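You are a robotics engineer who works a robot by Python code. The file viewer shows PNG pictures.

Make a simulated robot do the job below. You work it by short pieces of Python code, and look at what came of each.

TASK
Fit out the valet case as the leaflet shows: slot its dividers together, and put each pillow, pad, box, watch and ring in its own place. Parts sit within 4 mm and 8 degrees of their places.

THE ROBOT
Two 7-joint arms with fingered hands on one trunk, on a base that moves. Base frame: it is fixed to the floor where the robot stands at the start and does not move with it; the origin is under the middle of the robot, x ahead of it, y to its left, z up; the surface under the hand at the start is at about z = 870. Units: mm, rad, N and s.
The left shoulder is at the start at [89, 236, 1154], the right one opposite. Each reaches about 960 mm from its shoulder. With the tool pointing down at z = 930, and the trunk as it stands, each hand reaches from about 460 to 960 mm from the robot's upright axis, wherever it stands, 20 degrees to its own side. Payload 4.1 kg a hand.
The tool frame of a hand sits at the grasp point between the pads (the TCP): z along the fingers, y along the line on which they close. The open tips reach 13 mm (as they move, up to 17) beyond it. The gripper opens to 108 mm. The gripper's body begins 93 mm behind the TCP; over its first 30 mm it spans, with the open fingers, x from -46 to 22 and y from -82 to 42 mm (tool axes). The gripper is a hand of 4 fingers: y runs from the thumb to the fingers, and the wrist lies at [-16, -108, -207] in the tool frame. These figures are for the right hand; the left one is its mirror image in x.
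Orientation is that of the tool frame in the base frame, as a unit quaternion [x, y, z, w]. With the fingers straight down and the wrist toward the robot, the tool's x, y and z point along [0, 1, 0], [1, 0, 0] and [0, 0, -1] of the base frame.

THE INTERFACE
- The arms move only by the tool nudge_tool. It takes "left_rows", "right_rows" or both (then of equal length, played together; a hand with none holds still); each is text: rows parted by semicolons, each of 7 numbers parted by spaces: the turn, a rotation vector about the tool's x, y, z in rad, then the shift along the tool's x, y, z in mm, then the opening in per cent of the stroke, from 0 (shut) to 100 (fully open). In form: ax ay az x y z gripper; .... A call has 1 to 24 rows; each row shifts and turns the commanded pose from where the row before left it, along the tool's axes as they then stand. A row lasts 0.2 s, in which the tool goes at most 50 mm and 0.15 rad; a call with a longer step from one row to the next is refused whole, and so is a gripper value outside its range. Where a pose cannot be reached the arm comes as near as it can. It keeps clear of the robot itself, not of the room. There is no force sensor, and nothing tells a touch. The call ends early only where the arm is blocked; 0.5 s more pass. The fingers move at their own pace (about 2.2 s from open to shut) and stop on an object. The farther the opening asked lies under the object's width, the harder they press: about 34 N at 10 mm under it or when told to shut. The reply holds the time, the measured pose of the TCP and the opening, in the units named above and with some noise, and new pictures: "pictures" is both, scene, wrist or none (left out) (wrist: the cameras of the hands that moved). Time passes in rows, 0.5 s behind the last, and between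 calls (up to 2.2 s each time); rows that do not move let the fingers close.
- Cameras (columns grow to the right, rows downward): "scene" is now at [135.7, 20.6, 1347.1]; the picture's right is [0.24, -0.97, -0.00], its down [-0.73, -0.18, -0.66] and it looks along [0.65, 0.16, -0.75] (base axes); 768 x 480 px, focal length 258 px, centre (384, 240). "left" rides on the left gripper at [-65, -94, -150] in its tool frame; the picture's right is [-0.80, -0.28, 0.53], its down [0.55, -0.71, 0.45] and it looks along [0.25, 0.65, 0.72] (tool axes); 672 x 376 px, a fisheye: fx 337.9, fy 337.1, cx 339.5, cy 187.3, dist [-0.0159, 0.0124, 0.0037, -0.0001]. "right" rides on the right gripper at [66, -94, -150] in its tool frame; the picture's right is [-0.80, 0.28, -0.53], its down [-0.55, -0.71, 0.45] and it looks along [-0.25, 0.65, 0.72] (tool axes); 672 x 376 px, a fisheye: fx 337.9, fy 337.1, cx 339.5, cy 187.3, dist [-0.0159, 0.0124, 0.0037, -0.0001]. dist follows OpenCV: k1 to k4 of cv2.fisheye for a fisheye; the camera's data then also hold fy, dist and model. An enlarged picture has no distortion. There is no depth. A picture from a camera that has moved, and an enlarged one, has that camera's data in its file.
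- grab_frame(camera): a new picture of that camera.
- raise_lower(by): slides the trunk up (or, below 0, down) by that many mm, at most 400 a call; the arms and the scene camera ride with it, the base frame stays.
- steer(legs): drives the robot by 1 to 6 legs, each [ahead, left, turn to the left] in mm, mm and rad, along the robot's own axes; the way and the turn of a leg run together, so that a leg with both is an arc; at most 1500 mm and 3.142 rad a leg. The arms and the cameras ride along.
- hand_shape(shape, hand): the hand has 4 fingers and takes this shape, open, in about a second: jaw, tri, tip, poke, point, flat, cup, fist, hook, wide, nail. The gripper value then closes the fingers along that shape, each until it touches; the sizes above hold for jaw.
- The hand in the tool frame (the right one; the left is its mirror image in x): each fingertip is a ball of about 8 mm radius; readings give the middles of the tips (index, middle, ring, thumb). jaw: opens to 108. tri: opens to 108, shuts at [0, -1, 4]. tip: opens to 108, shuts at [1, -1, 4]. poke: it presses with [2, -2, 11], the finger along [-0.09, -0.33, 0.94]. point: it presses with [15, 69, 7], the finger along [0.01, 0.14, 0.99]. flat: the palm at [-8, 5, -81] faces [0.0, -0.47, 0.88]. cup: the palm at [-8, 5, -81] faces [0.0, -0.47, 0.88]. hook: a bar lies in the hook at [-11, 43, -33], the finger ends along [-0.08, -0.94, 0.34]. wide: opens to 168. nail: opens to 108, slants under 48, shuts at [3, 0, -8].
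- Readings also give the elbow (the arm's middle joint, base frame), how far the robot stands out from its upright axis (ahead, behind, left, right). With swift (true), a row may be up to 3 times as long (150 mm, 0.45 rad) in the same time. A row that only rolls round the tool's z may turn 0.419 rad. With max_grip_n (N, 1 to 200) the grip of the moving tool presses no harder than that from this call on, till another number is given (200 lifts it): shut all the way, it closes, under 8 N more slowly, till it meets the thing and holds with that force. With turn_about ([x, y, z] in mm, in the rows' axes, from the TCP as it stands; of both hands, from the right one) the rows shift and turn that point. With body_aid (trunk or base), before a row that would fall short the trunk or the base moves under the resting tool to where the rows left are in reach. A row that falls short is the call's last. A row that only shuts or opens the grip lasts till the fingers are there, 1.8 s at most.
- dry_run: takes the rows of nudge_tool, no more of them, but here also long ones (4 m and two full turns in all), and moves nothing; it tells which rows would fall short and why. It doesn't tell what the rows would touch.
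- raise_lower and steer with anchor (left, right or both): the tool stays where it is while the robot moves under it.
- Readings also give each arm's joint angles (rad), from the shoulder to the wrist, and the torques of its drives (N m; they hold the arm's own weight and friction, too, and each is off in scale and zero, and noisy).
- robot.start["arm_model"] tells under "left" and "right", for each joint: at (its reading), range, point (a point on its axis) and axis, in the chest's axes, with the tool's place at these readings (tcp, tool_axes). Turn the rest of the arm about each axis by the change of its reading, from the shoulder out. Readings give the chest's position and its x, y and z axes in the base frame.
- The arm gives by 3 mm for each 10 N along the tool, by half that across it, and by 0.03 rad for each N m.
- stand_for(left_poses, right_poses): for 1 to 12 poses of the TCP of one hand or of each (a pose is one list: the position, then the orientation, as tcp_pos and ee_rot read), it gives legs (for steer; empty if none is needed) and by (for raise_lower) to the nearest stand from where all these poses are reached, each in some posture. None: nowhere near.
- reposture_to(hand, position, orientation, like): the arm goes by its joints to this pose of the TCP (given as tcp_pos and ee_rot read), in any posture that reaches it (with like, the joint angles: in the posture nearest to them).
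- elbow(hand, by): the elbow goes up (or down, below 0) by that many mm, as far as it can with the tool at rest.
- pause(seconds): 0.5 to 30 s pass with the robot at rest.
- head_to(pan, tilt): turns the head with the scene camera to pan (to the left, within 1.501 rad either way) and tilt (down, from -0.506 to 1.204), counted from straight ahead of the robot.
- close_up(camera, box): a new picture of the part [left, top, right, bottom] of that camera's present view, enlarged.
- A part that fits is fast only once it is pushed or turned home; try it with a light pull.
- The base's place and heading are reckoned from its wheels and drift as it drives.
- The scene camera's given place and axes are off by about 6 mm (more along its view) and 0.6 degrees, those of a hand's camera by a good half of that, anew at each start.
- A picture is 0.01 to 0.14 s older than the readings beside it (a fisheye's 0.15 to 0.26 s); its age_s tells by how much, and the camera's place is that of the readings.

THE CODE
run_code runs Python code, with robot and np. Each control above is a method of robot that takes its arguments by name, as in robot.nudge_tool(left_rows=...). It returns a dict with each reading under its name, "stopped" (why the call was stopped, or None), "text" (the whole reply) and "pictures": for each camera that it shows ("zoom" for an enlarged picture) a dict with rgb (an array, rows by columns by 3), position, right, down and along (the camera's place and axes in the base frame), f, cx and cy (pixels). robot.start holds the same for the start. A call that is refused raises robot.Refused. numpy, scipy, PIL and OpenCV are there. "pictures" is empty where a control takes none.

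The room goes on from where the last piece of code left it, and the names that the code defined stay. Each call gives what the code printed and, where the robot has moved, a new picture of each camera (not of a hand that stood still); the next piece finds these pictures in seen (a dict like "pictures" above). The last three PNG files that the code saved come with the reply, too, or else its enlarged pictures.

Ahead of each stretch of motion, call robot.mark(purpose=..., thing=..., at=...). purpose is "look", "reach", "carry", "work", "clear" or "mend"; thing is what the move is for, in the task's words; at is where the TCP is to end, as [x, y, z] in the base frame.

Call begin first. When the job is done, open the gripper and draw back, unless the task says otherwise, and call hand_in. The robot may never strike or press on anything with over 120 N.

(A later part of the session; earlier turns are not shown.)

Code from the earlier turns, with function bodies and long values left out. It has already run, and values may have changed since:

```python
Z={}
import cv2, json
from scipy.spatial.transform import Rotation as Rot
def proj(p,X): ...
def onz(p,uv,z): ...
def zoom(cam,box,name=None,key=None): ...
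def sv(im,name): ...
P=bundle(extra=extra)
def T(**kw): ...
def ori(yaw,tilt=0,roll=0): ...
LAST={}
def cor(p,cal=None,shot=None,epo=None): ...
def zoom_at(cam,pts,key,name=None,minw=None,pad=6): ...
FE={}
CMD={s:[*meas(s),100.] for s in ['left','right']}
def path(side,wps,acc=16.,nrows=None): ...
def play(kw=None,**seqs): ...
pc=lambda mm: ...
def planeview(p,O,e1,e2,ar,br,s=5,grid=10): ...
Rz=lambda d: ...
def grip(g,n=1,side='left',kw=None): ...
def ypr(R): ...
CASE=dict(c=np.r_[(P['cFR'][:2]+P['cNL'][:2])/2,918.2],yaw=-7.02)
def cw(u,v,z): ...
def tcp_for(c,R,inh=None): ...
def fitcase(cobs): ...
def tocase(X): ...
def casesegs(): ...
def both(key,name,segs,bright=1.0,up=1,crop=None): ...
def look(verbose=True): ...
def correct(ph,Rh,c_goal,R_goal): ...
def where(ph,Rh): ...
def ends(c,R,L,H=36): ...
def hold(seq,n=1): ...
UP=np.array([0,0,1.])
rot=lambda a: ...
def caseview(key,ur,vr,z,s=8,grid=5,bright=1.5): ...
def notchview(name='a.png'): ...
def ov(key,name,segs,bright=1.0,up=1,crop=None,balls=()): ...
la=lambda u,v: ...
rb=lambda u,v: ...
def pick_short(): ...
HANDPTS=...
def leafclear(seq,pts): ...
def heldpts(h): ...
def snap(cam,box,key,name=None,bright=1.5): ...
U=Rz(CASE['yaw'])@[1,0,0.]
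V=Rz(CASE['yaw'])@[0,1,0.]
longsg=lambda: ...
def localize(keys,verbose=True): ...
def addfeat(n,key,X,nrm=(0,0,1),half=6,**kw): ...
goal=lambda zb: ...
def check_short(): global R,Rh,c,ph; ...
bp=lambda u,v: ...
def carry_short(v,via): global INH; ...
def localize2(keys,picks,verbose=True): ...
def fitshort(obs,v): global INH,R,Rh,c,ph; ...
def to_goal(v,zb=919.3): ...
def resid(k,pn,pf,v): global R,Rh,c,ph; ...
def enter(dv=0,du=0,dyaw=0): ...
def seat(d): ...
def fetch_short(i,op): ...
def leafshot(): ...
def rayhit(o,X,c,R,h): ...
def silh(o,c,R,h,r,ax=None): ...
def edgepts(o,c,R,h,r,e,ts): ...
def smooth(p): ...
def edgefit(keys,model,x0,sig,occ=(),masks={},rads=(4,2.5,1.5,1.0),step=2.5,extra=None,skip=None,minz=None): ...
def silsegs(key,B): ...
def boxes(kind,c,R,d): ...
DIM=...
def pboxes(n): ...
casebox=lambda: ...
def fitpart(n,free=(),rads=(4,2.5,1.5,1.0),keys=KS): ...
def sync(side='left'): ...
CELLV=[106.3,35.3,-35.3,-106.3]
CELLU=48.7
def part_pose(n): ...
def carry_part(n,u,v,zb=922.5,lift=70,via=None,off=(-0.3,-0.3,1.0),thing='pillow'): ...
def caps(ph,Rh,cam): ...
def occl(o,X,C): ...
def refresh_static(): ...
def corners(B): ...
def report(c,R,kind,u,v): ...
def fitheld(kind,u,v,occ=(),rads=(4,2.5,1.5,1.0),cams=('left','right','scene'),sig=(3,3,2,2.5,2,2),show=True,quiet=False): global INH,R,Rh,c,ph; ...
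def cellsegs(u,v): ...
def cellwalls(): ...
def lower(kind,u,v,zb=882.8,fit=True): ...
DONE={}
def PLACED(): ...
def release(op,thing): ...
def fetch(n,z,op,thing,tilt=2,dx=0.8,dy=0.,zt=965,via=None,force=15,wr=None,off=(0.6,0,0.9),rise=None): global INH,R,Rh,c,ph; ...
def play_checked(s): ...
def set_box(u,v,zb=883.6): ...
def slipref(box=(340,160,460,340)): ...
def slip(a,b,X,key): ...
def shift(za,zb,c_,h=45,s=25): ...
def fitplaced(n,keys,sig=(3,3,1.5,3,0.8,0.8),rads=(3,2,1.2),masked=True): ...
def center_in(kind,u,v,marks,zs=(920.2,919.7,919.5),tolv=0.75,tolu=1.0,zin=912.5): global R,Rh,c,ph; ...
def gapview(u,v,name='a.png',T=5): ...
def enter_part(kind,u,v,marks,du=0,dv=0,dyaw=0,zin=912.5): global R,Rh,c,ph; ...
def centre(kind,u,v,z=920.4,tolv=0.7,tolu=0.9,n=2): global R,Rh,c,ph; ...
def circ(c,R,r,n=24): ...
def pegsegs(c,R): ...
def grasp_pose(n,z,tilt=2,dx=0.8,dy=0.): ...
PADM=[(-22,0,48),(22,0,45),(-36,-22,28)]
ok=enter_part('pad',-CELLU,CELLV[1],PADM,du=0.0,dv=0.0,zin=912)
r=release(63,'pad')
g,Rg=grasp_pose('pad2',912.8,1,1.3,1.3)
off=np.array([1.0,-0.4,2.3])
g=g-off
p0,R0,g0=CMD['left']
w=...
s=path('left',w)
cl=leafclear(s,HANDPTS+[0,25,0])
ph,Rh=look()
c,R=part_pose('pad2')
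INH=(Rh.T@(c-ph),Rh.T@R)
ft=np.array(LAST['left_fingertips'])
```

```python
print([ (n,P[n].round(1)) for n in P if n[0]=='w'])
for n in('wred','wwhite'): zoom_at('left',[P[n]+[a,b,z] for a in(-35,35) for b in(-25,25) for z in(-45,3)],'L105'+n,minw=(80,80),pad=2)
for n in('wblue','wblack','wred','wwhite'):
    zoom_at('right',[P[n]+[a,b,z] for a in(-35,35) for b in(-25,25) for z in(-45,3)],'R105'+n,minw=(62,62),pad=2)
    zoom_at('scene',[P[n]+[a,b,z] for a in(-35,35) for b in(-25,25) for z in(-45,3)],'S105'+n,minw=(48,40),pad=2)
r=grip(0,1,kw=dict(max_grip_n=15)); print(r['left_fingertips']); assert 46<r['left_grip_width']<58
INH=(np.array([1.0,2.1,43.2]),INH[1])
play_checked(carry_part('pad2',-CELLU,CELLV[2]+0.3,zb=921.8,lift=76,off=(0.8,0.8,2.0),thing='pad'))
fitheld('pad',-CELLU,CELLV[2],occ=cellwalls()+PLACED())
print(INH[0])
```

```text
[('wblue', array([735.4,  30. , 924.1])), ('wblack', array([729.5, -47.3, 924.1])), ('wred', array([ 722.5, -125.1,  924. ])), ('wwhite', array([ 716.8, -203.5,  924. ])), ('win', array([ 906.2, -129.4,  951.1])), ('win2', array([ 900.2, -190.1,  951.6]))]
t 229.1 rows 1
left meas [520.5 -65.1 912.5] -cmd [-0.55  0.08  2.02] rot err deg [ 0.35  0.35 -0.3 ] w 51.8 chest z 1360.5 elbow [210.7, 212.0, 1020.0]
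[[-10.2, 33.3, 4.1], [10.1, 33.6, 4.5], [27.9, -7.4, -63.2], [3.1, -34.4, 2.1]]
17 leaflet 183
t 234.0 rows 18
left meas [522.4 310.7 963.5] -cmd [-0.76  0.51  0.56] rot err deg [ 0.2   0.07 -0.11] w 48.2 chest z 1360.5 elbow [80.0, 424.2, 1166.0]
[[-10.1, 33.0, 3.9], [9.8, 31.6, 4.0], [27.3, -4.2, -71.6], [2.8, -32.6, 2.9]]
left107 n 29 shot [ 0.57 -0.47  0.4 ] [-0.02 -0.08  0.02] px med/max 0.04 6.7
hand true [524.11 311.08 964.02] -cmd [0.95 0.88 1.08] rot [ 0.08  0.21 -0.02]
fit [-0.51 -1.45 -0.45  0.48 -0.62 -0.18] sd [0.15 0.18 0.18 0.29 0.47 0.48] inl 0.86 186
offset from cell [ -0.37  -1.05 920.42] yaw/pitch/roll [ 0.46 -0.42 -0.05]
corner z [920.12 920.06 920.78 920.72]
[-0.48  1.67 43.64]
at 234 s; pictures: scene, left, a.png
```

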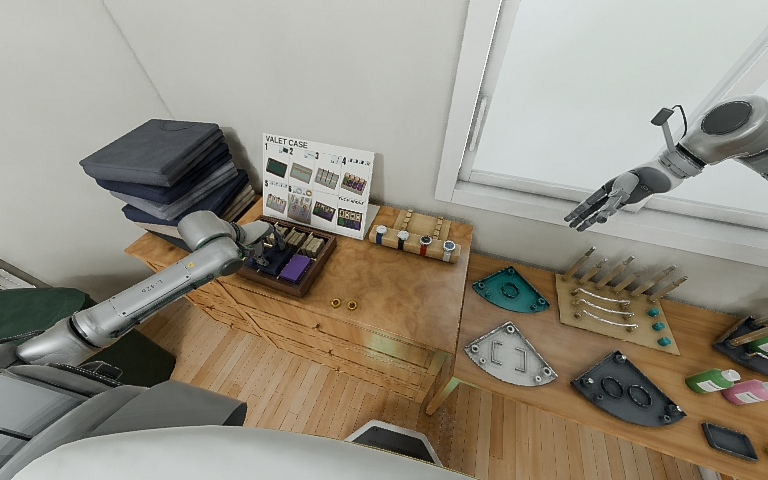

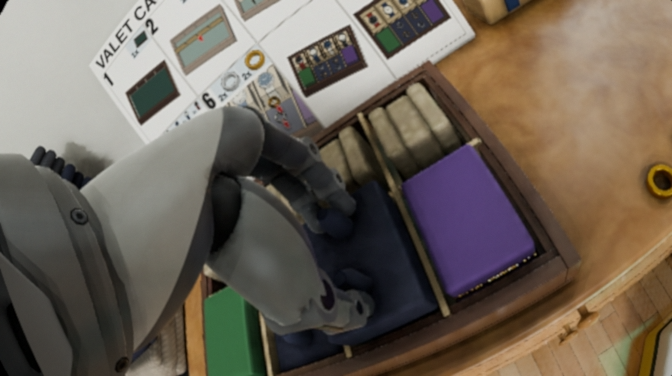

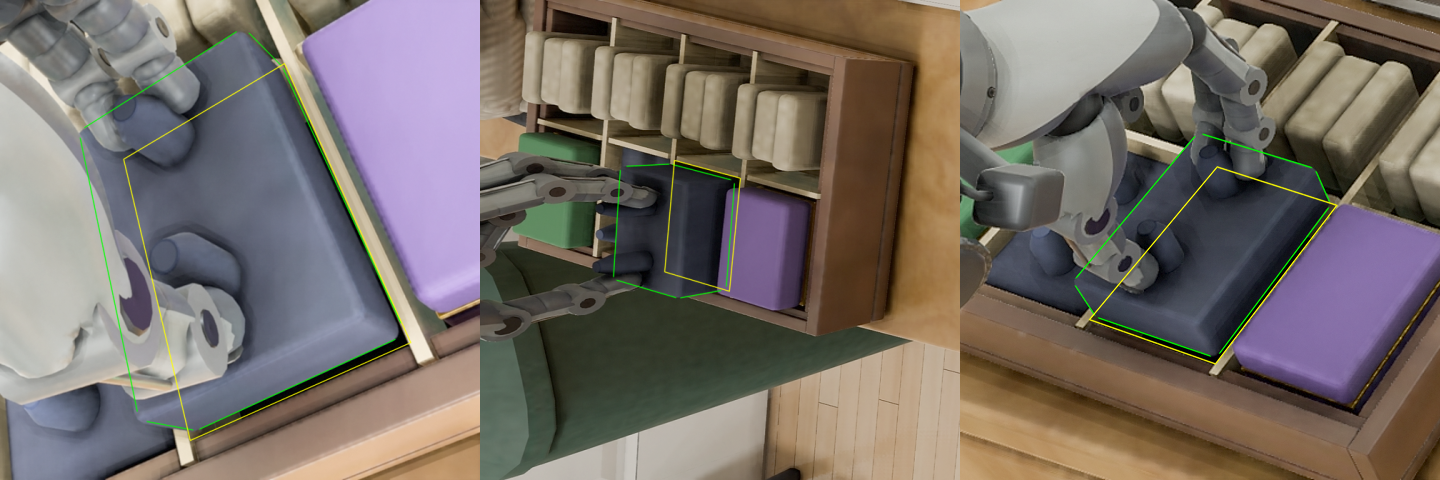

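```python
gapview(-CELLU,CELLV[2],name='b.png',T=3)
```

```text
planes 919 922.8179652283275 camera [-149.37 -110.28 1116.29]
at 234 s; pictures: b.png
```

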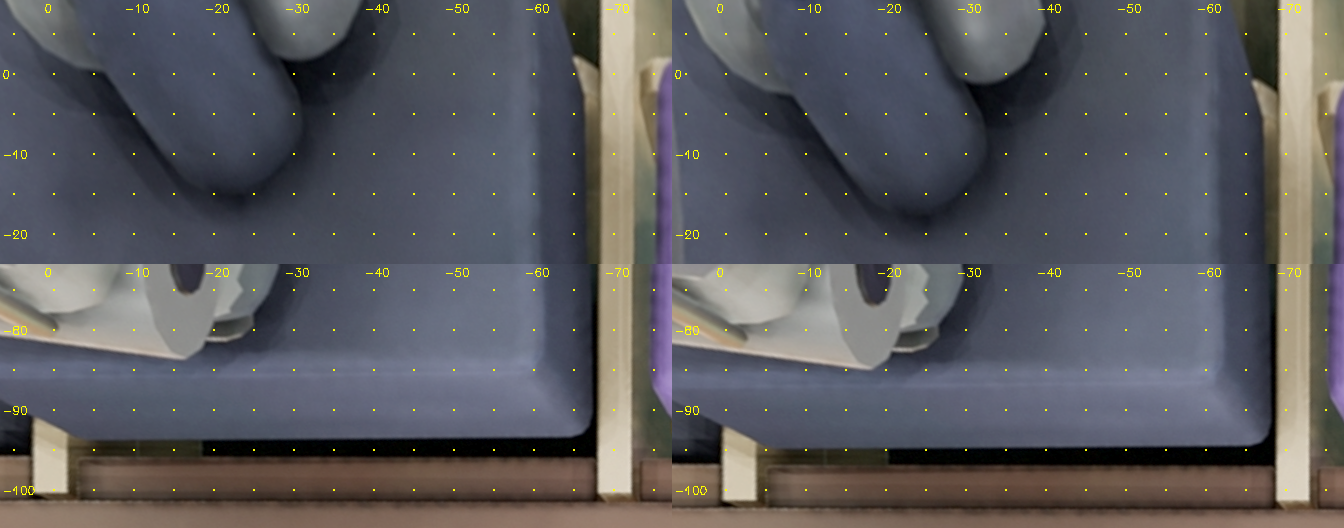

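```python
Rc=Rz(CASE['yaw']); c=cw(-48.85,-35.3,920.5); R=Rc@Rot.from_euler('ZYX',[0.6,-0.3,0],degrees=True).as_matrix(); INH=(Rh.T@(c-ph),Rh.T@R); print(INH[0])
za=zoom('left',[290,160,480,376],None,'za'); uvs=[np.clip(proj(cor(za),c+R@np.array(m,float)),62,608) for m in PADM]
seq=[]
for v,z,ro in[(-34.3,921.0,1.5),(-33.8,920.8,3),(-33.8,919.2,3),(-34.9,918.9,3),(-35.9,918.7,3),(-35.9,917.3,2.6),(-35.6,915,1.3),(-35.2,912.3,0)]:
    pc_,Rc_=correct(ph,Rh,cw(-48.75,v,z),Rc@Rot.from_euler('x',ro,degrees=True).as_matrix()); seq.append((pc_,Rc_,0.))
play(left=hold(seq))
ph,Rh=look(False); c,R=where(ph,Rh); report(c,R,'pad',-CELLU,CELLV[2]); zb=zoom('left',[290,160,480,376],None,'zb')
sh=[shift(za,zb,uv,h=35) for uv in uvs]; print('slip px',[(int(a),int(b),m) for a,b,m in sh])
ok=max(np.hypot(a,b) for a,b,m in sh)<4 and tocase(c)[2]<914.0; print(ok)
if ok: lower('pad',-CELLU,CELLV[2],zb=883.4)
else: sv(np.hstack([(255*(z_['rgb']/255.)**0.7).astype(np.uint8) for z_ in(za,zb)]),'b.png')
```

```text
[ 0.56  1.95 43.57]
t 236.3 rows 9
left meas [523.1 310.  955.9] -cmd [-0.39 -0.28  1.15] rot err deg [0.09 0.01 0.08] w 48.2 chest z 1360.5 elbow [76.6, 421.9, 1165.0]
offset from cell [ -0.4   -0.42 913.99] yaw/pitch/roll [ 0.21 -0.04  0.1 ]
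corner z [913.9  914.01 913.97 914.08]
slip px [(0, 0, 1.0), (0, 1, 0.98), (-4, 0, 0.99)]
False
at 236 s; pictures: scene, left, b.png
```

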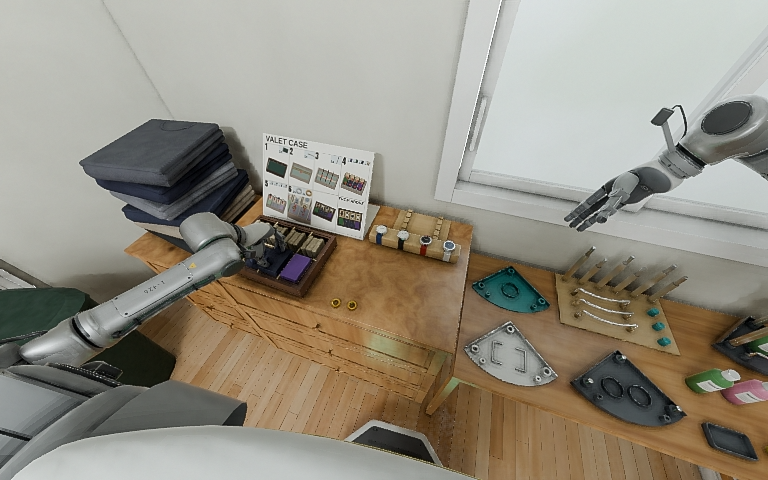

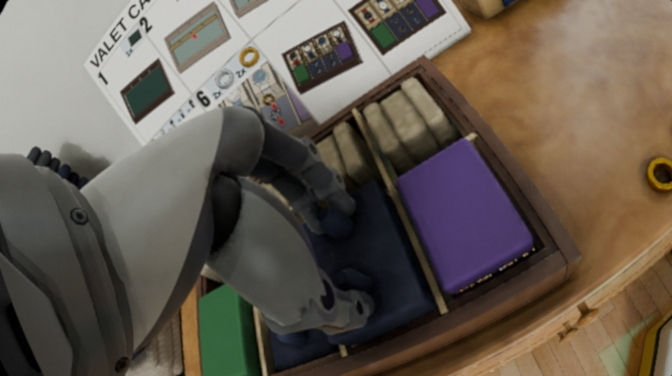

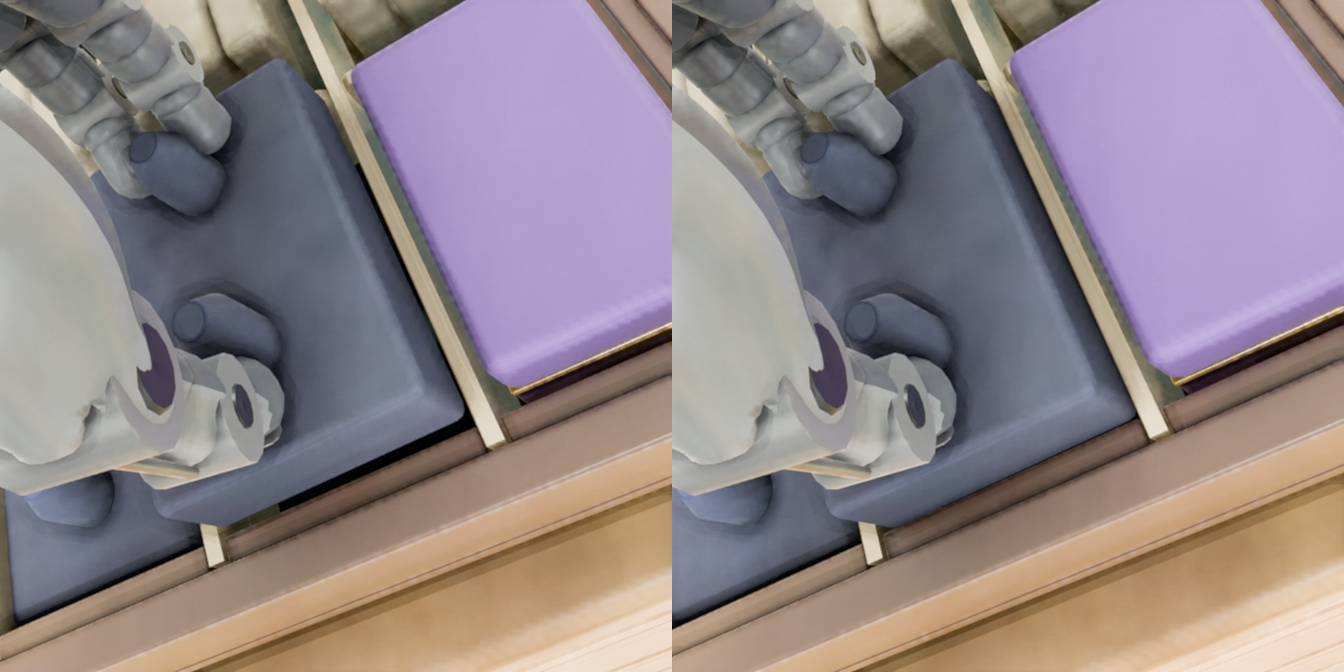

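```python
p0,R0,g=CMD['left']; CMD0=p0.copy()
play(left=hold(path('left',[dict(p=p0-UP*(tocase(c)[2]-883.8)+V*0.3,v=8)],acc=6)))
fitheld('pad',-CELLU,CELLV[2],occ=cellwalls()+PLACED(),quiet=False,sig=(1,1,2,1,1.5,1.5))
zb=zoom('left',[290,160,480,376],None,'zb'); print([shift(za,zb,uv,h=35) for uv in uvs])
```

```text
t 238.0 rows 6
left meas [523.1 309.7 926.2] -cmd [-0.43 -0.88  1.64] rot err deg [0.09 0.01 0.08] w 48.1 chest z 1360.5 elbow [75.6, 409.5, 1150.1]
left109 n 32 shot [-0.35 -0.46  0.94] [-0.02  0.02  0.02] px med/max 0.06 9.6
hand true [524.22 310.48 926.7 ] -cmd [ 0.69 -0.1   2.14] rot [0.22 0.21 0.2 ]
fit [-0.7  -1.86  0.38  0.04 -0.26 -0.58] sd [0.74 0.56 0.61 0.84 1.12 1.31] inl 1.00 45
offset from cell [ -0.68  -2.42 883.55] yaw/pitch/roll [ 0.25 -0.31 -0.41]
corner z [883.54 883.08 884.03 883.57]
[(np.int64(0), np.int64(0), 0.97), (np.int64(0), np.int64(0), 0.91), (np.int64(-25), np.int64(-18), 0.91)]
at 238 s; pictures: scene, left, a.png
```

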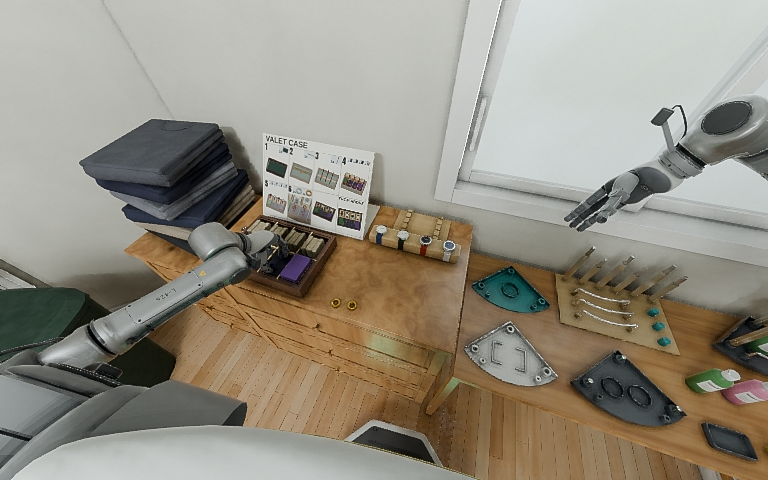

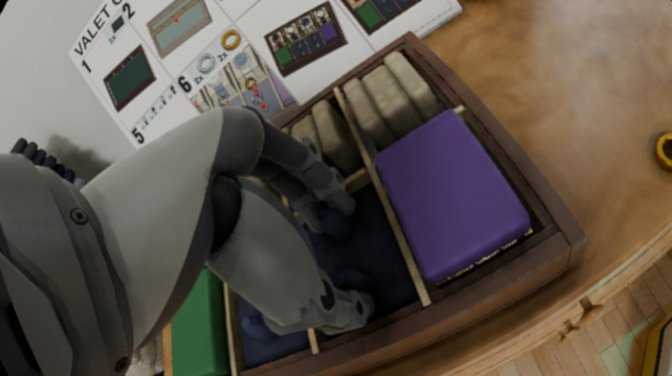

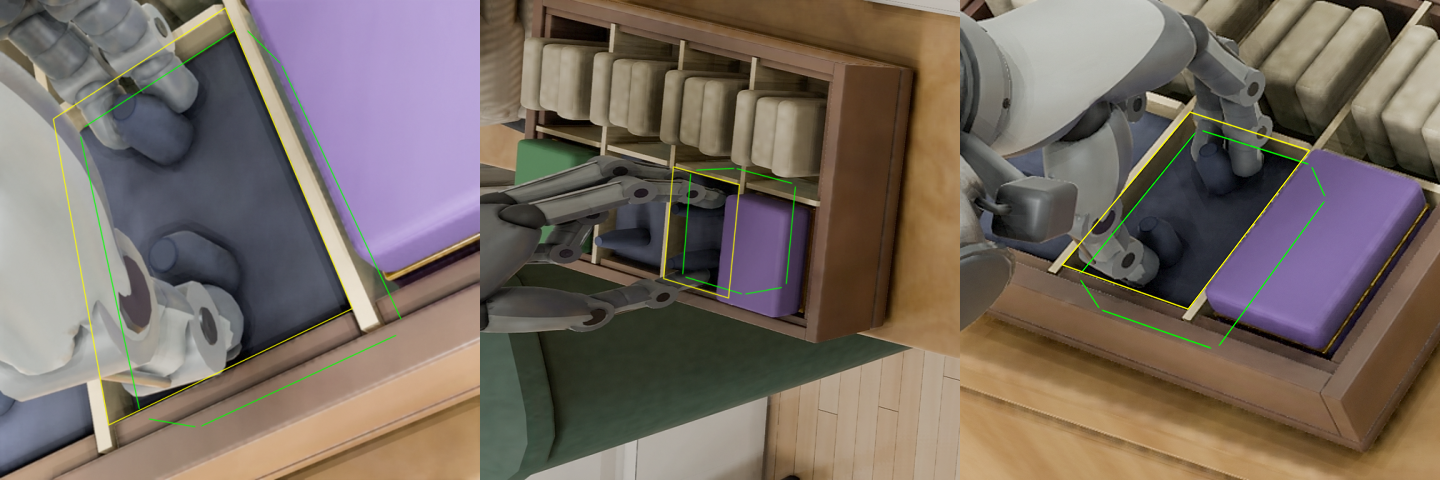

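```python
DONE['pad2']=('pad',cw(-CELLU,CELLV[2]-0.2,883),Rz(CASE['yaw']))
r=release(63,'pad'); print(r['left_fingertips'])
G=lambda k,b=1.4:(255*(Z[k]['rgb']/255.)**(1/b)).astype(np.uint8)
print([(k,Z[k]['rgb'].shape) for k in Z if '105w' in k])
sv(np.hstack([G('L105wred'),G('L105wwhite')]),'a.png')
sv(np.hstack([G('R105wred'),G('R105wwhite')]),'b.png')
sv(np.hstack([G('R105wblue'),G('R105wblack')]),'c.png')
```

```text
t 239.5 rows 1
left meas [524.2 310.3 927.7] -cmd [ 0.67 -0.28  3.14] rot err deg [0.09 0.01 0.08] w 62.4 chest z 1360.5 elbow [75.6, 409.5, 1150.1]
[[-8.8, 39.2, 4.3], [8.7, 39.8, 3.4], [26.6, -8.2, -60.4], [3.6, -37.5, 3.2]]
[('L105wred', (672, 672, 3)), ('L105wwhite', (672, 672, 3)), ('R105wblue', (672, 672, 3)), ('S105wblue', (480, 768, 3)), ('R105wblack', (672, 672, 3)), ('S105wblack', (480, 768, 3)), ('R105wred', (672, 672, 3)), ('S105wred', (480, 768, 3)), ('R105wwhite', (672, 672, 3)), ('S105wwhite', (480, 768, 3))]
at 239 s; pictures: scene, left, a.png, b.png, c.png
```

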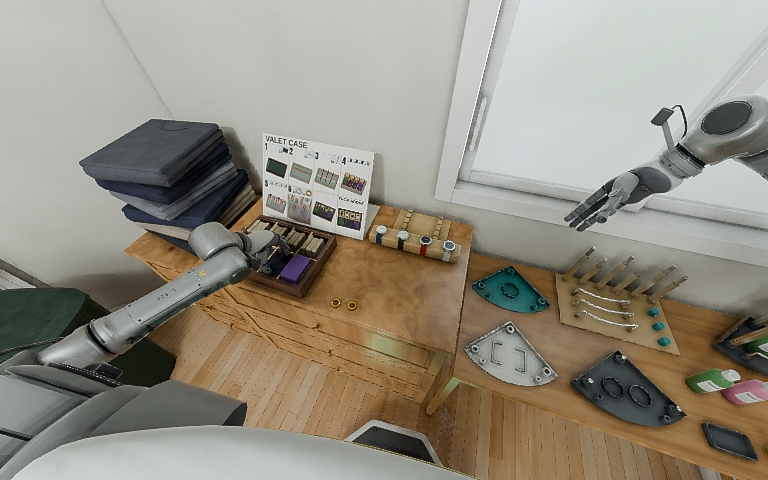

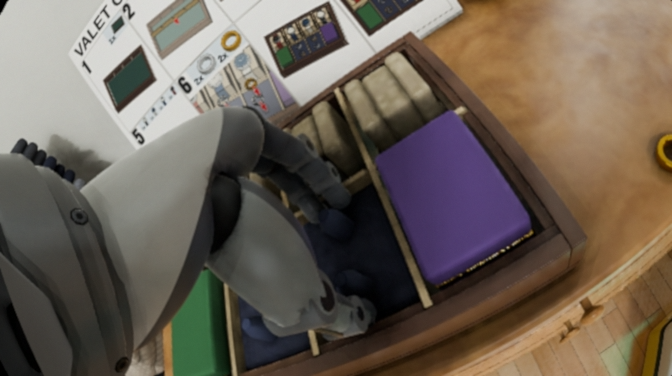

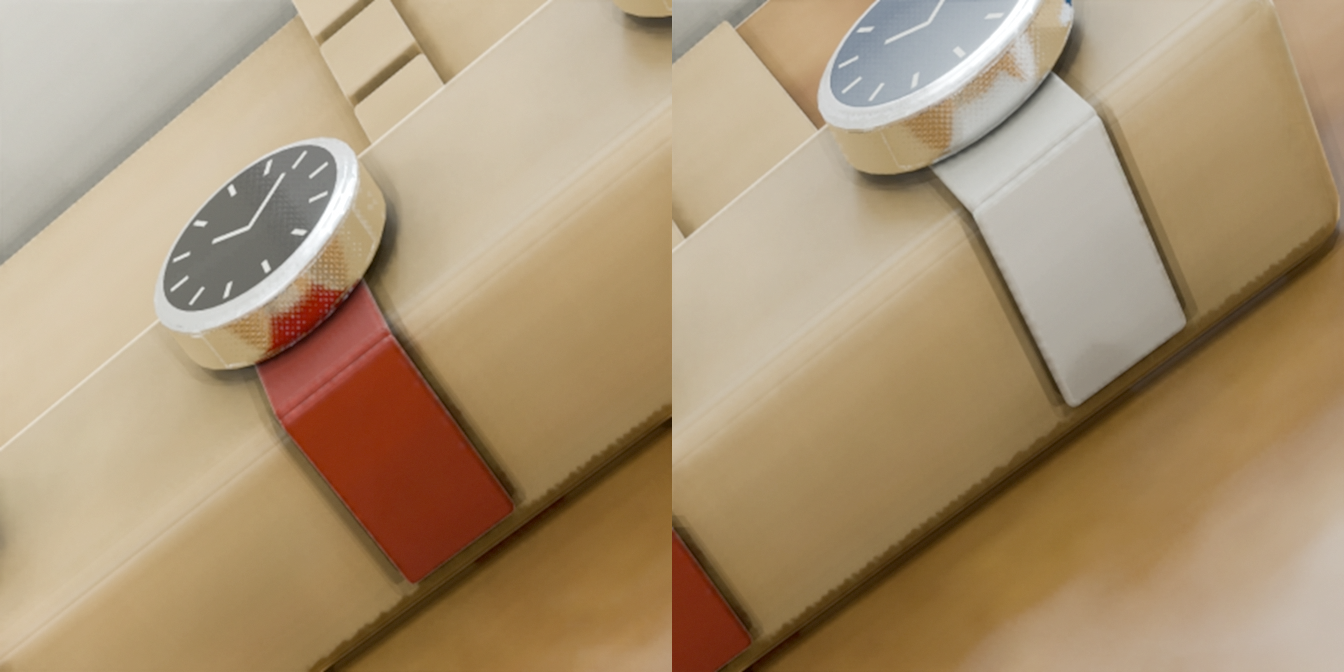

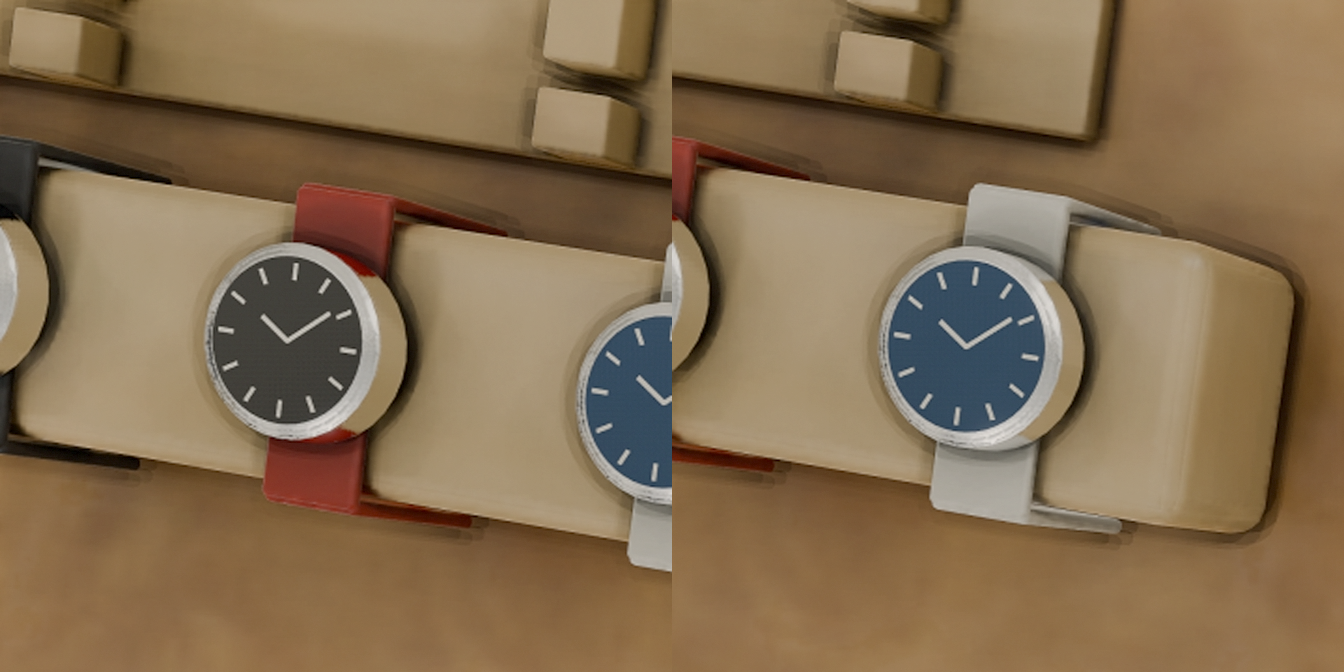

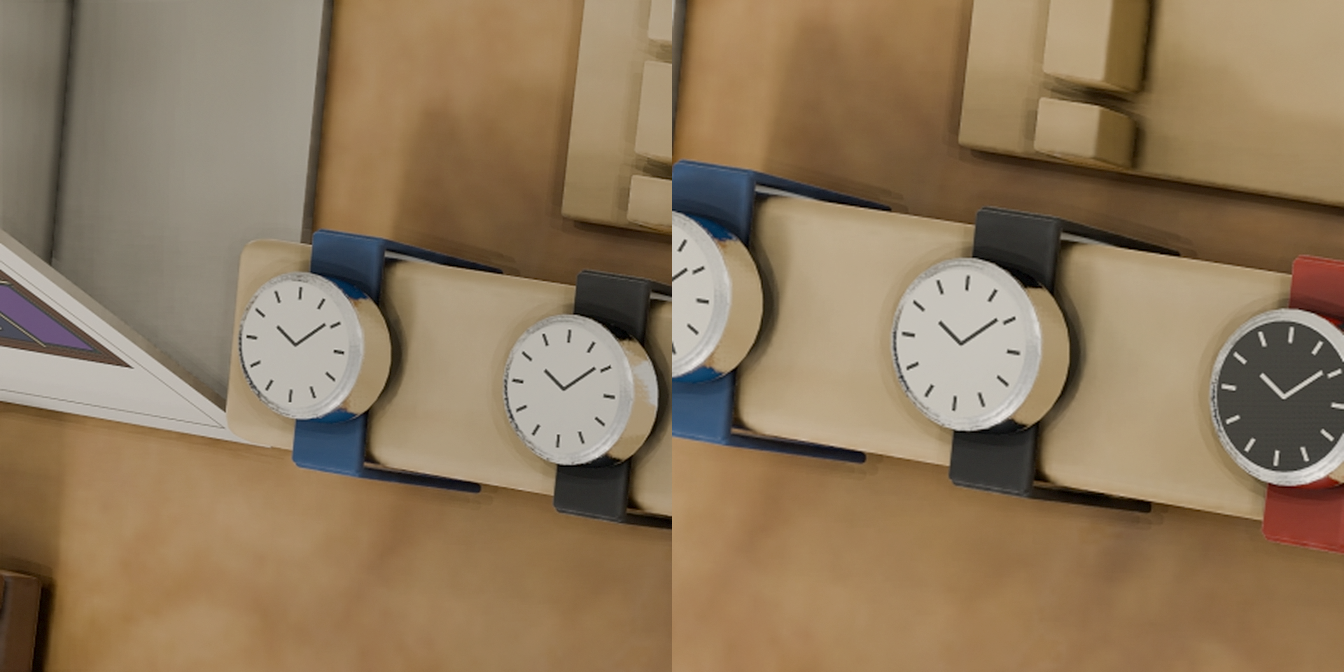

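```python
for nm,a in(('nTL',dict(L105wred=(278,417),R105wred=(264,497))),('nTR',dict(L105wred=(391,335),R105wred=(358,513))),('nBR',dict(L105wred=(513,510),R105wred=(472,527))),('dial',dict(L105wred=(249,229),R105wred=(288,341)))):
    X,e=T(**a); print(nm,X,e,Rz(-5).T@(X-P['wred']))
for uv in[(300,185),(394,196)]: print(Rz(-5).T@(onz(cor(Z['R105wred']),uv,913.5)-P['wred']))
print({n:{k:v for k,v in FE[n].items()} for n in('wred','wwhite','wblue','wblack','g1','g2')})
sv(np.vstack([np.hstack([G('S105wblue'),G('S105wblack')]),np.hstack([G('S105wred'),G('S105wwhite')])]),'a.png')
```

```text
nTL [ 693.5  -114.16  913.99] [0.1, 0.1] [-29.88   8.35 -10.06]
nTR [ 691.91 -133.62  913.07] [0.2, 0.2] [-29.76 -11.18 -10.98]
nBR [ 691.76 -132.94  877.79] [0.1, 0.1] [-29.97 -10.52 -46.25]
dial [ 722.82 -126.11  923.9 ] [0.0, 0.0] [ 0.37 -1.   -0.15]
[ 30.58   8.9  -10.55]
[ 31.27 -11.19 -10.55]
{'wred': {'ref': 'rwatch', 'n': [0, 0, 1], 'half': 12}, 'wwhite': {'ref': 'rwatch', 'n': [0, 0, 1], 'half': 12}, 'wblue': {'ref': 'rwatch', 'n': [0, 0, 1], 'half': 12}, 'wblack': {'ref': 'rwatch', 'n': [0, 0, 1], 'half': 12}, 'g1': {'ref': 'p1', 'n': [0, 0, 1], 'half': 15, 'minc': 0.7}, 'g2': {'ref': 'p1', 'n': [0, 0, 1], 'half': 15, 'minc': 0.7}}
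at 239 s; pictures: a.png
```

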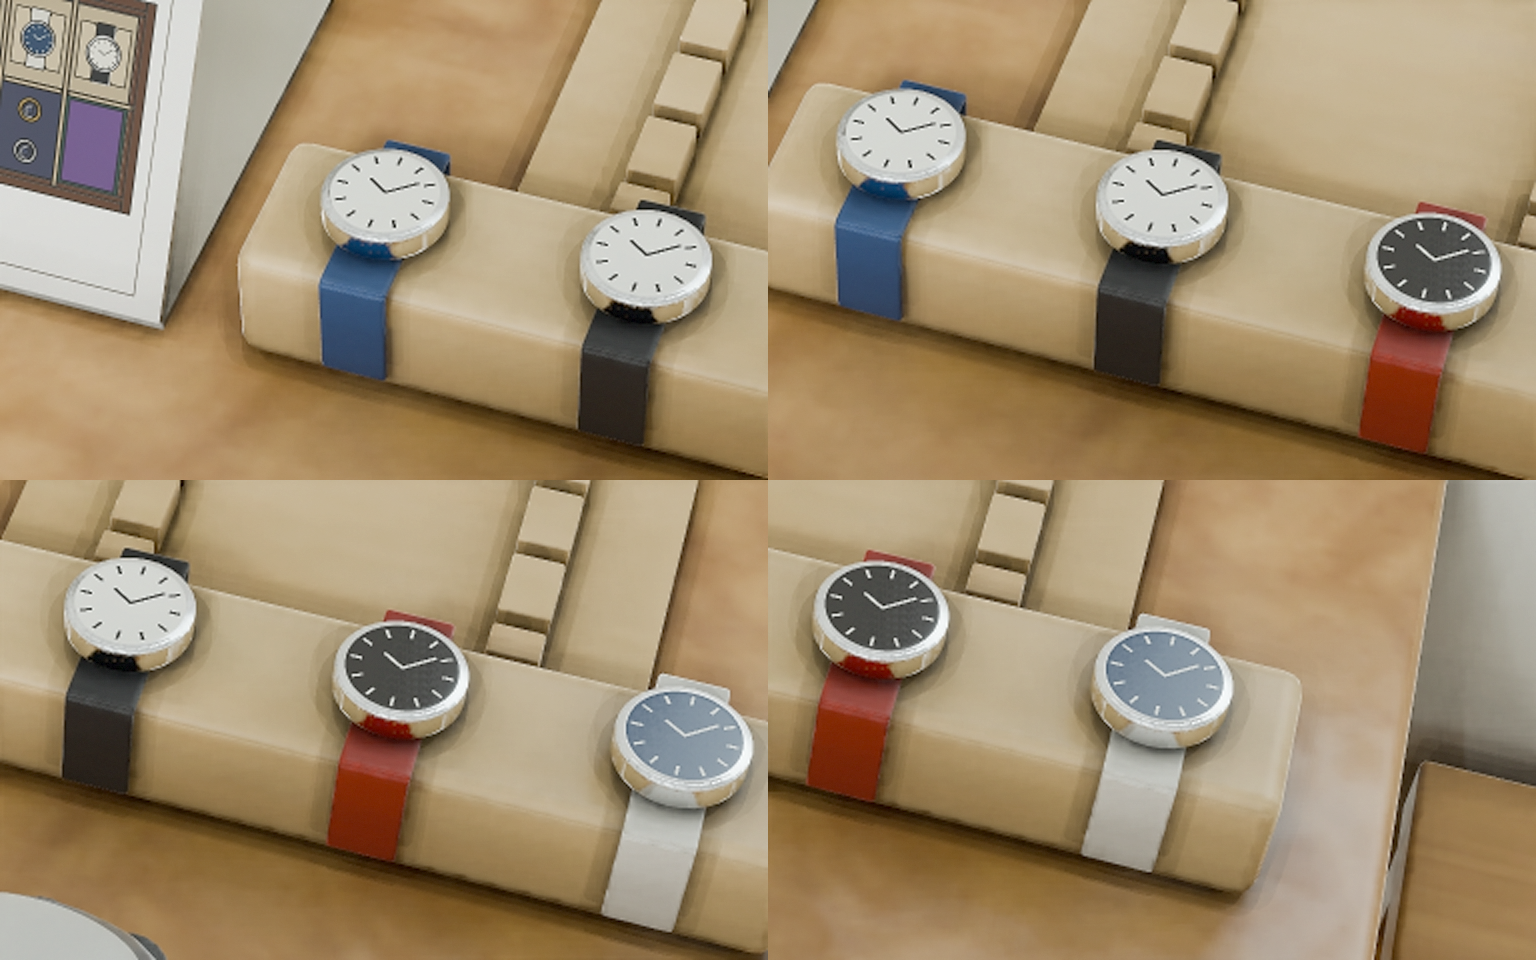

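```python
DIM['watch']=dict(L=61.,W=20.,H=36.,T=2.6,D=40.,Hc=10.4)
_boxes0=boxes
def boxes(kind,c,R,d):
    if kind!='watch': return _boxes0(kind,c,R,d)
    f=lambda u,z:c+R@np.array([u,0,z])   # c: middle of the leg bottoms
    return [(f(0,d['H']-d['T']/2),R,np.array([d['L'],d['W'],d['T']])/2,0.8)]+[(f(s*(d['L']-d['T'])/2,d['H']/2),R,np.array([d['T'],d['W'],d['H']])/2,0.8) for s in(-1,1)]
def wcase(c,R,d=None):
    d=d or DIM['watch']; r=d['D']/2
    return [(c+R@[0,0,d['H']+d['Hc']/2],R@Rz(a),np.array([r*0.97,r*0.42,d['Hc']/2]),0) for a in(0,45,90,135)]
def wsegs(key,c,R,d=None):
    d=d or DIM['watch']
    return silsegs(key,boxes('watch',c,R,d))+circ(c+R@[0,0,d['H']],R,d['D']/2)+circ(c+R@[0,0,d['H']+d['Hc']],R,16.8)
Rr=Rz(-5.0); cr=np.array([726.2,-87,890.]); ROLL=[(cr,Rr,np.array([25,156,20.6]),4)]
W0={}
for n in('wred','wwhite'):
    c0=np.r_[P[n][:2]+[0.3,-1.0 if n=='wred' else -0.5],877.6]; ks=['L105'+n,'R105'+n,'S105'+n]
    def mdl(x):
        d=dict(DIM['watch'],L=61+x[4],W=20+x[5],H=36+x[6],T=2.6+x[7]); return boxes('watch',c0+x[:3],Rz(-5+x[3]),d)
    x,sd,inl,N=edgefit(ks,mdl,np.zeros(8),[1.5,1.5,1,2,1,1,1,0.5],wcase(c0,Rr)+ROLL,rads=(1.5,1,0.7),step=1.5)
    print(n,c0+x[:3],-5+x[3],np.array([61,20,36,2.6])+x[4:],sd,inl,N); W0[n]=(c0+x[:3],Rz(-5+x[3]))
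ims=[[ov(k+n,None,wsegs(k+n,*W0[n]),1.4) for k in('L105','R105')] for n in('wred',)]
sv(np.hstack(ims[0]),'a.png')
ph,Rh=look(); refresh_static()
pts=[cw(CELLU+a,v,z) for a in(-40,40) for v in(-140,0) for z in(915,936)]
ims=[]
for cam in('left','right'):
    zoom_at(cam,pts,'pl'+cam,minw=(60,60),pad=2); B=[boxes(*DONE[n],DIM['pil'])[i] for n in('pil1','pil4') for i in(3,)]
    ims.append(cv2.resize(ov('pl'+cam,None,silsegs('pl'+cam,B),1.3),(672,672)))
sv(np.hstack(ims),'b.png'); print({n:tocase(DONE[n][1]) for n in DONE})
```

```text
wred [ 722.8  -126.11  877.31] -4.637911639391708 [61.36 19.62 36.76  2.89] [0.1  0.27 0.23 0.52 0.21 0.14 0.57 0.23] 0.9951456310679612 214
wwhite [ 716.27 -203.92  877.5 ] -4.940528799195434 [62.05 20.   36.83  2.  ] [0.09 0.15 0.22 0.29 0.21 0.12 0.36 0.21] 1.0 237
left110 n 30 shot [ 0.4  -1.01  1.49] [ 0.01 -0.1  -0.1 ] px med/max 0.08 9.6
hand true [524.95 310.38 927.18] -cmd [ 1.43 -0.2   2.62] rot [0.18 0.17 0.15]
{'pil1': array([ 48.7, -35.3, 883. ]), 'pil2': array([ 49.04,  35.85, 883.02]), 'purple': array([ -49.37, -105.67,  882.94]), 'green': array([-48.7, 106.3, 883. ]), 'pil3': array([ 48.05, 107.04, 883.48]), 'pil4': array([  47.47, -106.93,  883.58]), 'pad1': array([-48.7,  35.7, 883. ]), 'pad2': array([-48.7, -35.5, 883. ])}
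at 239 s; pictures: a.png, b.png
```

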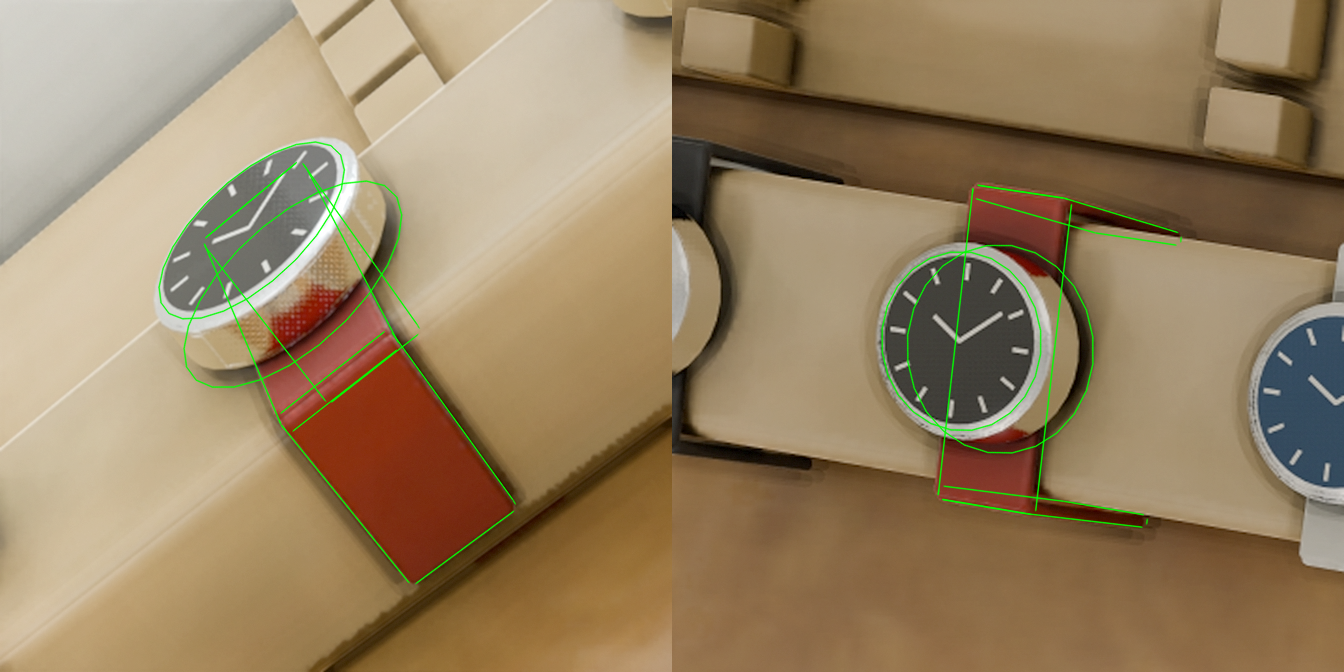

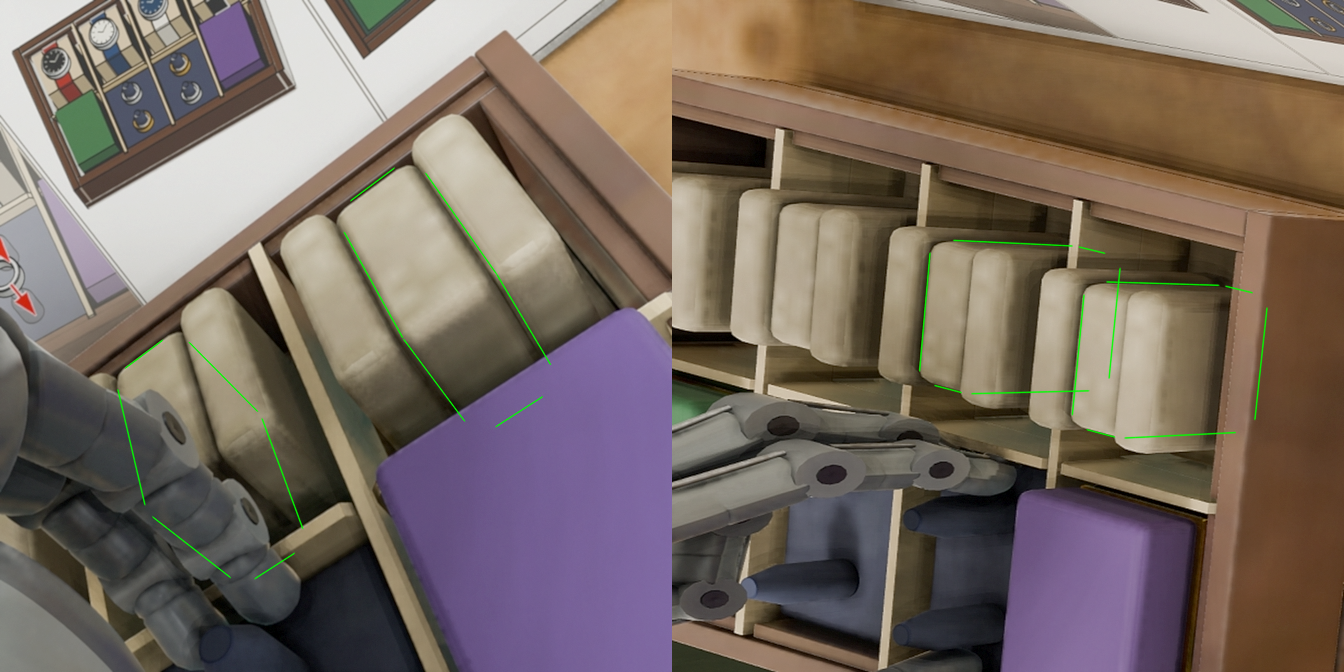

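```python
DIM['watch'].update(L=61.6,H=36.7,T=2.5,D=37.,Hc=9.9)
zoom_at('right',[cw(CELLU+a,v,z) for a in(-40,40) for v in(-140,-10) for z in(915,936)],'pr1',minw=(60,60),pad=2)
zoom_at('right',[cw(CELLU+a,v,z) for a in(-40,40) for v in(0,140) for z in(915,936)],'pr2',minw=(60,60),pad=2)
zoom_at('scene',[cw(CELLU+a,v,z) for a in(-40,40) for v in(-140,140) for z in(915,936)],'ps1',minw=(60,60),pad=2)
def fitpil(n,keys,freeL=True):
    kind,c0,R0=DONE[n]; c0=np.r_[c0[:2],883.]
    def mdl(x): return boxes('pil',c0+U*x[0]+V*x[1],Rz(x[2])@R0,dict(DIM['pil'],Lc=DIM['pil']['Lc']+x[3],dh=DIM['pil']['dh']+x[4]))
    occ=cellwalls()+sum([boxes(k,c_,R_,DIM[k]) for m,(k,c_,R_) in DONE.items() if m!=n],[])
    masks={k:(lambda X,o=cor(Z[k])['position'],C=caps(ph,Rh,Z[k]['cam']):occl(o,X,C)) for k in keys}
    x,sd,inl,N=edgefit(keys,mdl,np.zeros(5),[1,1,1,2 if freeL else 0.01,1 if freeL else 0.01],occ,masks,rads=(1.5,1,0.7),step=2,skip=lambda k,bi,e:bi==0)
    c_=c0+U*x[0]+V*x[1]; R_=Rz(x[2])@R0; print(n,tocase(c_),'yaw',ypr(Rz(CASE['yaw']).T@R_)[0].round(2),'Lc,dh',(DIM['pil']['Lc']+x[3]).round(2),(DIM['pil']['dh']+x[4]).round(2),'sd',sd,'inl %.2f'%inl,N); return c_,R_
for n,ks in(('pil4',['plleft','pr1','ps1']),('pil1',['plleft','pr1','ps1']),('pil2',['pr2','ps1']),('pil3',['pr2','ps1'])): fitpil(n,ks)
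ims=[planeview(Z[k],cw(0,0,931.0),V*-1,U*-1,(60,150),(-90,-10),s=8,grid=5) for k in('pr1',)]
# side view of the cushion ends
sv(np.hstack([cv2.resize(G(k,1.2),None,fx=672/Z[k]['rgb'].shape[0],fy=672/Z[k]['rgb'].shape[0]) for k in('pr1','ps1')]),'a.png')
```

```text
pil4 [  47.19 -106.1   883.  ] yaw -0.52 Lc,dh 54.37 2.54 sd [0.09 0.07 0.2  0.28 0.15] inl 0.98 358
pil1 [ 48.81 -36.36 883.  ] yaw -0.61 Lc,dh 53.73 2.41 sd [0.11 0.1  0.24 0.46 0.16] inl 0.99 239
pil2 [ 49.59  35.04 883.  ] yaw 0.78 Lc,dh 54.14 2.43 sd [0.14 0.17 0.41 0.58 0.18] inl 0.99 152
pil3 [ 48.15 106.59 883.  ] yaw 0.63 Lc,dh 54.83 2.17 sd [0.16 0.23 0.42 1.1  0.19] inl 1.00 111
at 239 s; pictures: a.png
```

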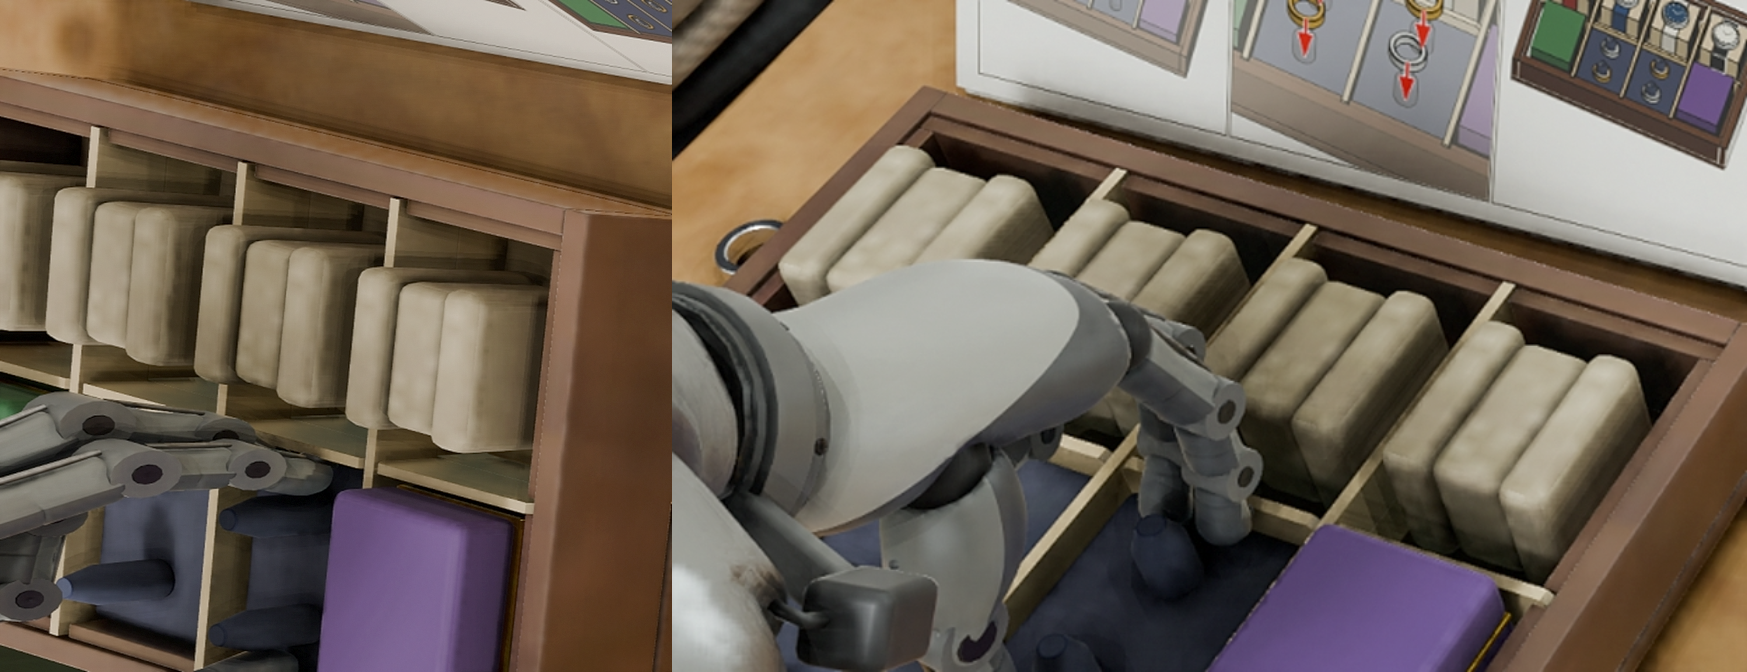

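```python
DIM['pil'].update(Lc=54.1,dh=2.5)
for n,ks in(('pil4',['plleft','pr1','ps1']),('pil1',['plleft','pr1','ps1']),('pil2',['pr2','ps1']),('pil3',['pr2','ps1'])): DONE[n]=('pil',)+fitpil(n,ks,False)
for n in('wblue','wblack','wred','wwhite'):
    c0=np.r_[P[n][:2]+[0.2,-0.5],877.4]; ks=[k+n for k in('L105','R105','S105') if k+n in Z]
    x,sd,inl,N=edgefit(ks,lambda x:boxes('watch',c0+x[:3],Rz(-5+x[3]),DIM['watch']),np.zeros(4),[1.5,1.5,0.3,2],wcase(c0,Rr)+ROLL,rads=(1.5,1,0.7),step=1.5)
    W0[n]=(c0+x[:3],Rz(-5+x[3])); print(n,W0[n][0],round(-5+x[3],2),sd,inl,N)
# rack block behind the black watch: near top corners
for a in(dict(R105wblack=(1040-672,98),S105wblack=(0,0)),):
    for z in(880,885,890): print(z,[ (Rr.T@(onz(cor(Z['R105wblack']),uv,z)-W0['wblack'][0])).round(1) for uv in[(1035-672,150),(1100-672,160)]])
print('block top by two cams',T(R105wblack=(1100-672,108),S105wblack=(1186-768,137)))
for n in W0:
    g=W0[n][0]+UP*34; Rg=ori(-5,1); print(n,'leaflet clearance',round(leafclear([(g+UP*z,Rg,0) for z in(0,20,40,70)],HANDPTS+[0,25,0])),round(leafclear([(g+UP*z,Rg,0) for z in(0,20,40,70)],HANDPTS)))
sv(np.hstack([ov('R105'+n,None,wsegs('R105'+n,*W0[n]),1.4) for n in('wblue','wblack')]),'a.png')
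```

```text
pil4 [  47.21 -106.1   883.  ] yaw -0.54 Lc,dh 54.1 2.5 sd [0.08 0.07 0.2  0.01 0.01] inl 0.98 358
pil1 [ 48.83 -36.34 883.  ] yaw -0.6 Lc,dh 54.1 2.5 sd [0.1  0.09 0.24 0.01 0.01] inl 0.99 239
pil2 [ 49.59  35.07 883.  ] yaw 0.78 Lc,dh 54.1 2.5 sd [0.14 0.15 0.42 0.01 0.01] inl 0.99 151
pil3 [ 48.1  106.84 883.  ] yaw 0.58 Lc,dh 54.1 2.5 sd [0.16 0.21 0.42 0.01 0.01] inl 1.00 110
wblue [736.25  29.24 877.42] -4.87 [0.09 0.15 0.17 0.27] 0.9776536312849162 183
wblack [729.63 -48.44 877.41] -5.04 [0.09 0.17 0.19 0.32] 0.9651162790697675 176
wred [ 722.88 -126.12  877.31] -4.62 [0.1  0.14 0.16 0.28] 0.9696969696969697 235
wwhite [ 716.18 -203.83  877.51] -4.73 [0.11 0.11 0.17 0.24] 0.9779735682819384 231
880 [array([48.6, 29.8,  2.6]), array([48.6, 12.5,  2.6])]
885 [array([48. , 25. ,  7.6]), array([48. ,  7.8,  7.6])]
890 [array([47.4, 20.2, 12.6]), array([47.3,  3.2, 12.6])]
block top by two cams (array([789.37, -45.9 , 886.33]), [0.3, 0.3])
wred leaflet clearance 164 164
wwhite leaflet clearance 242 242
wblue leaflet clearance 8 8
wblack leaflet clearance 86 86
at 239 s; pictures: a.png
```

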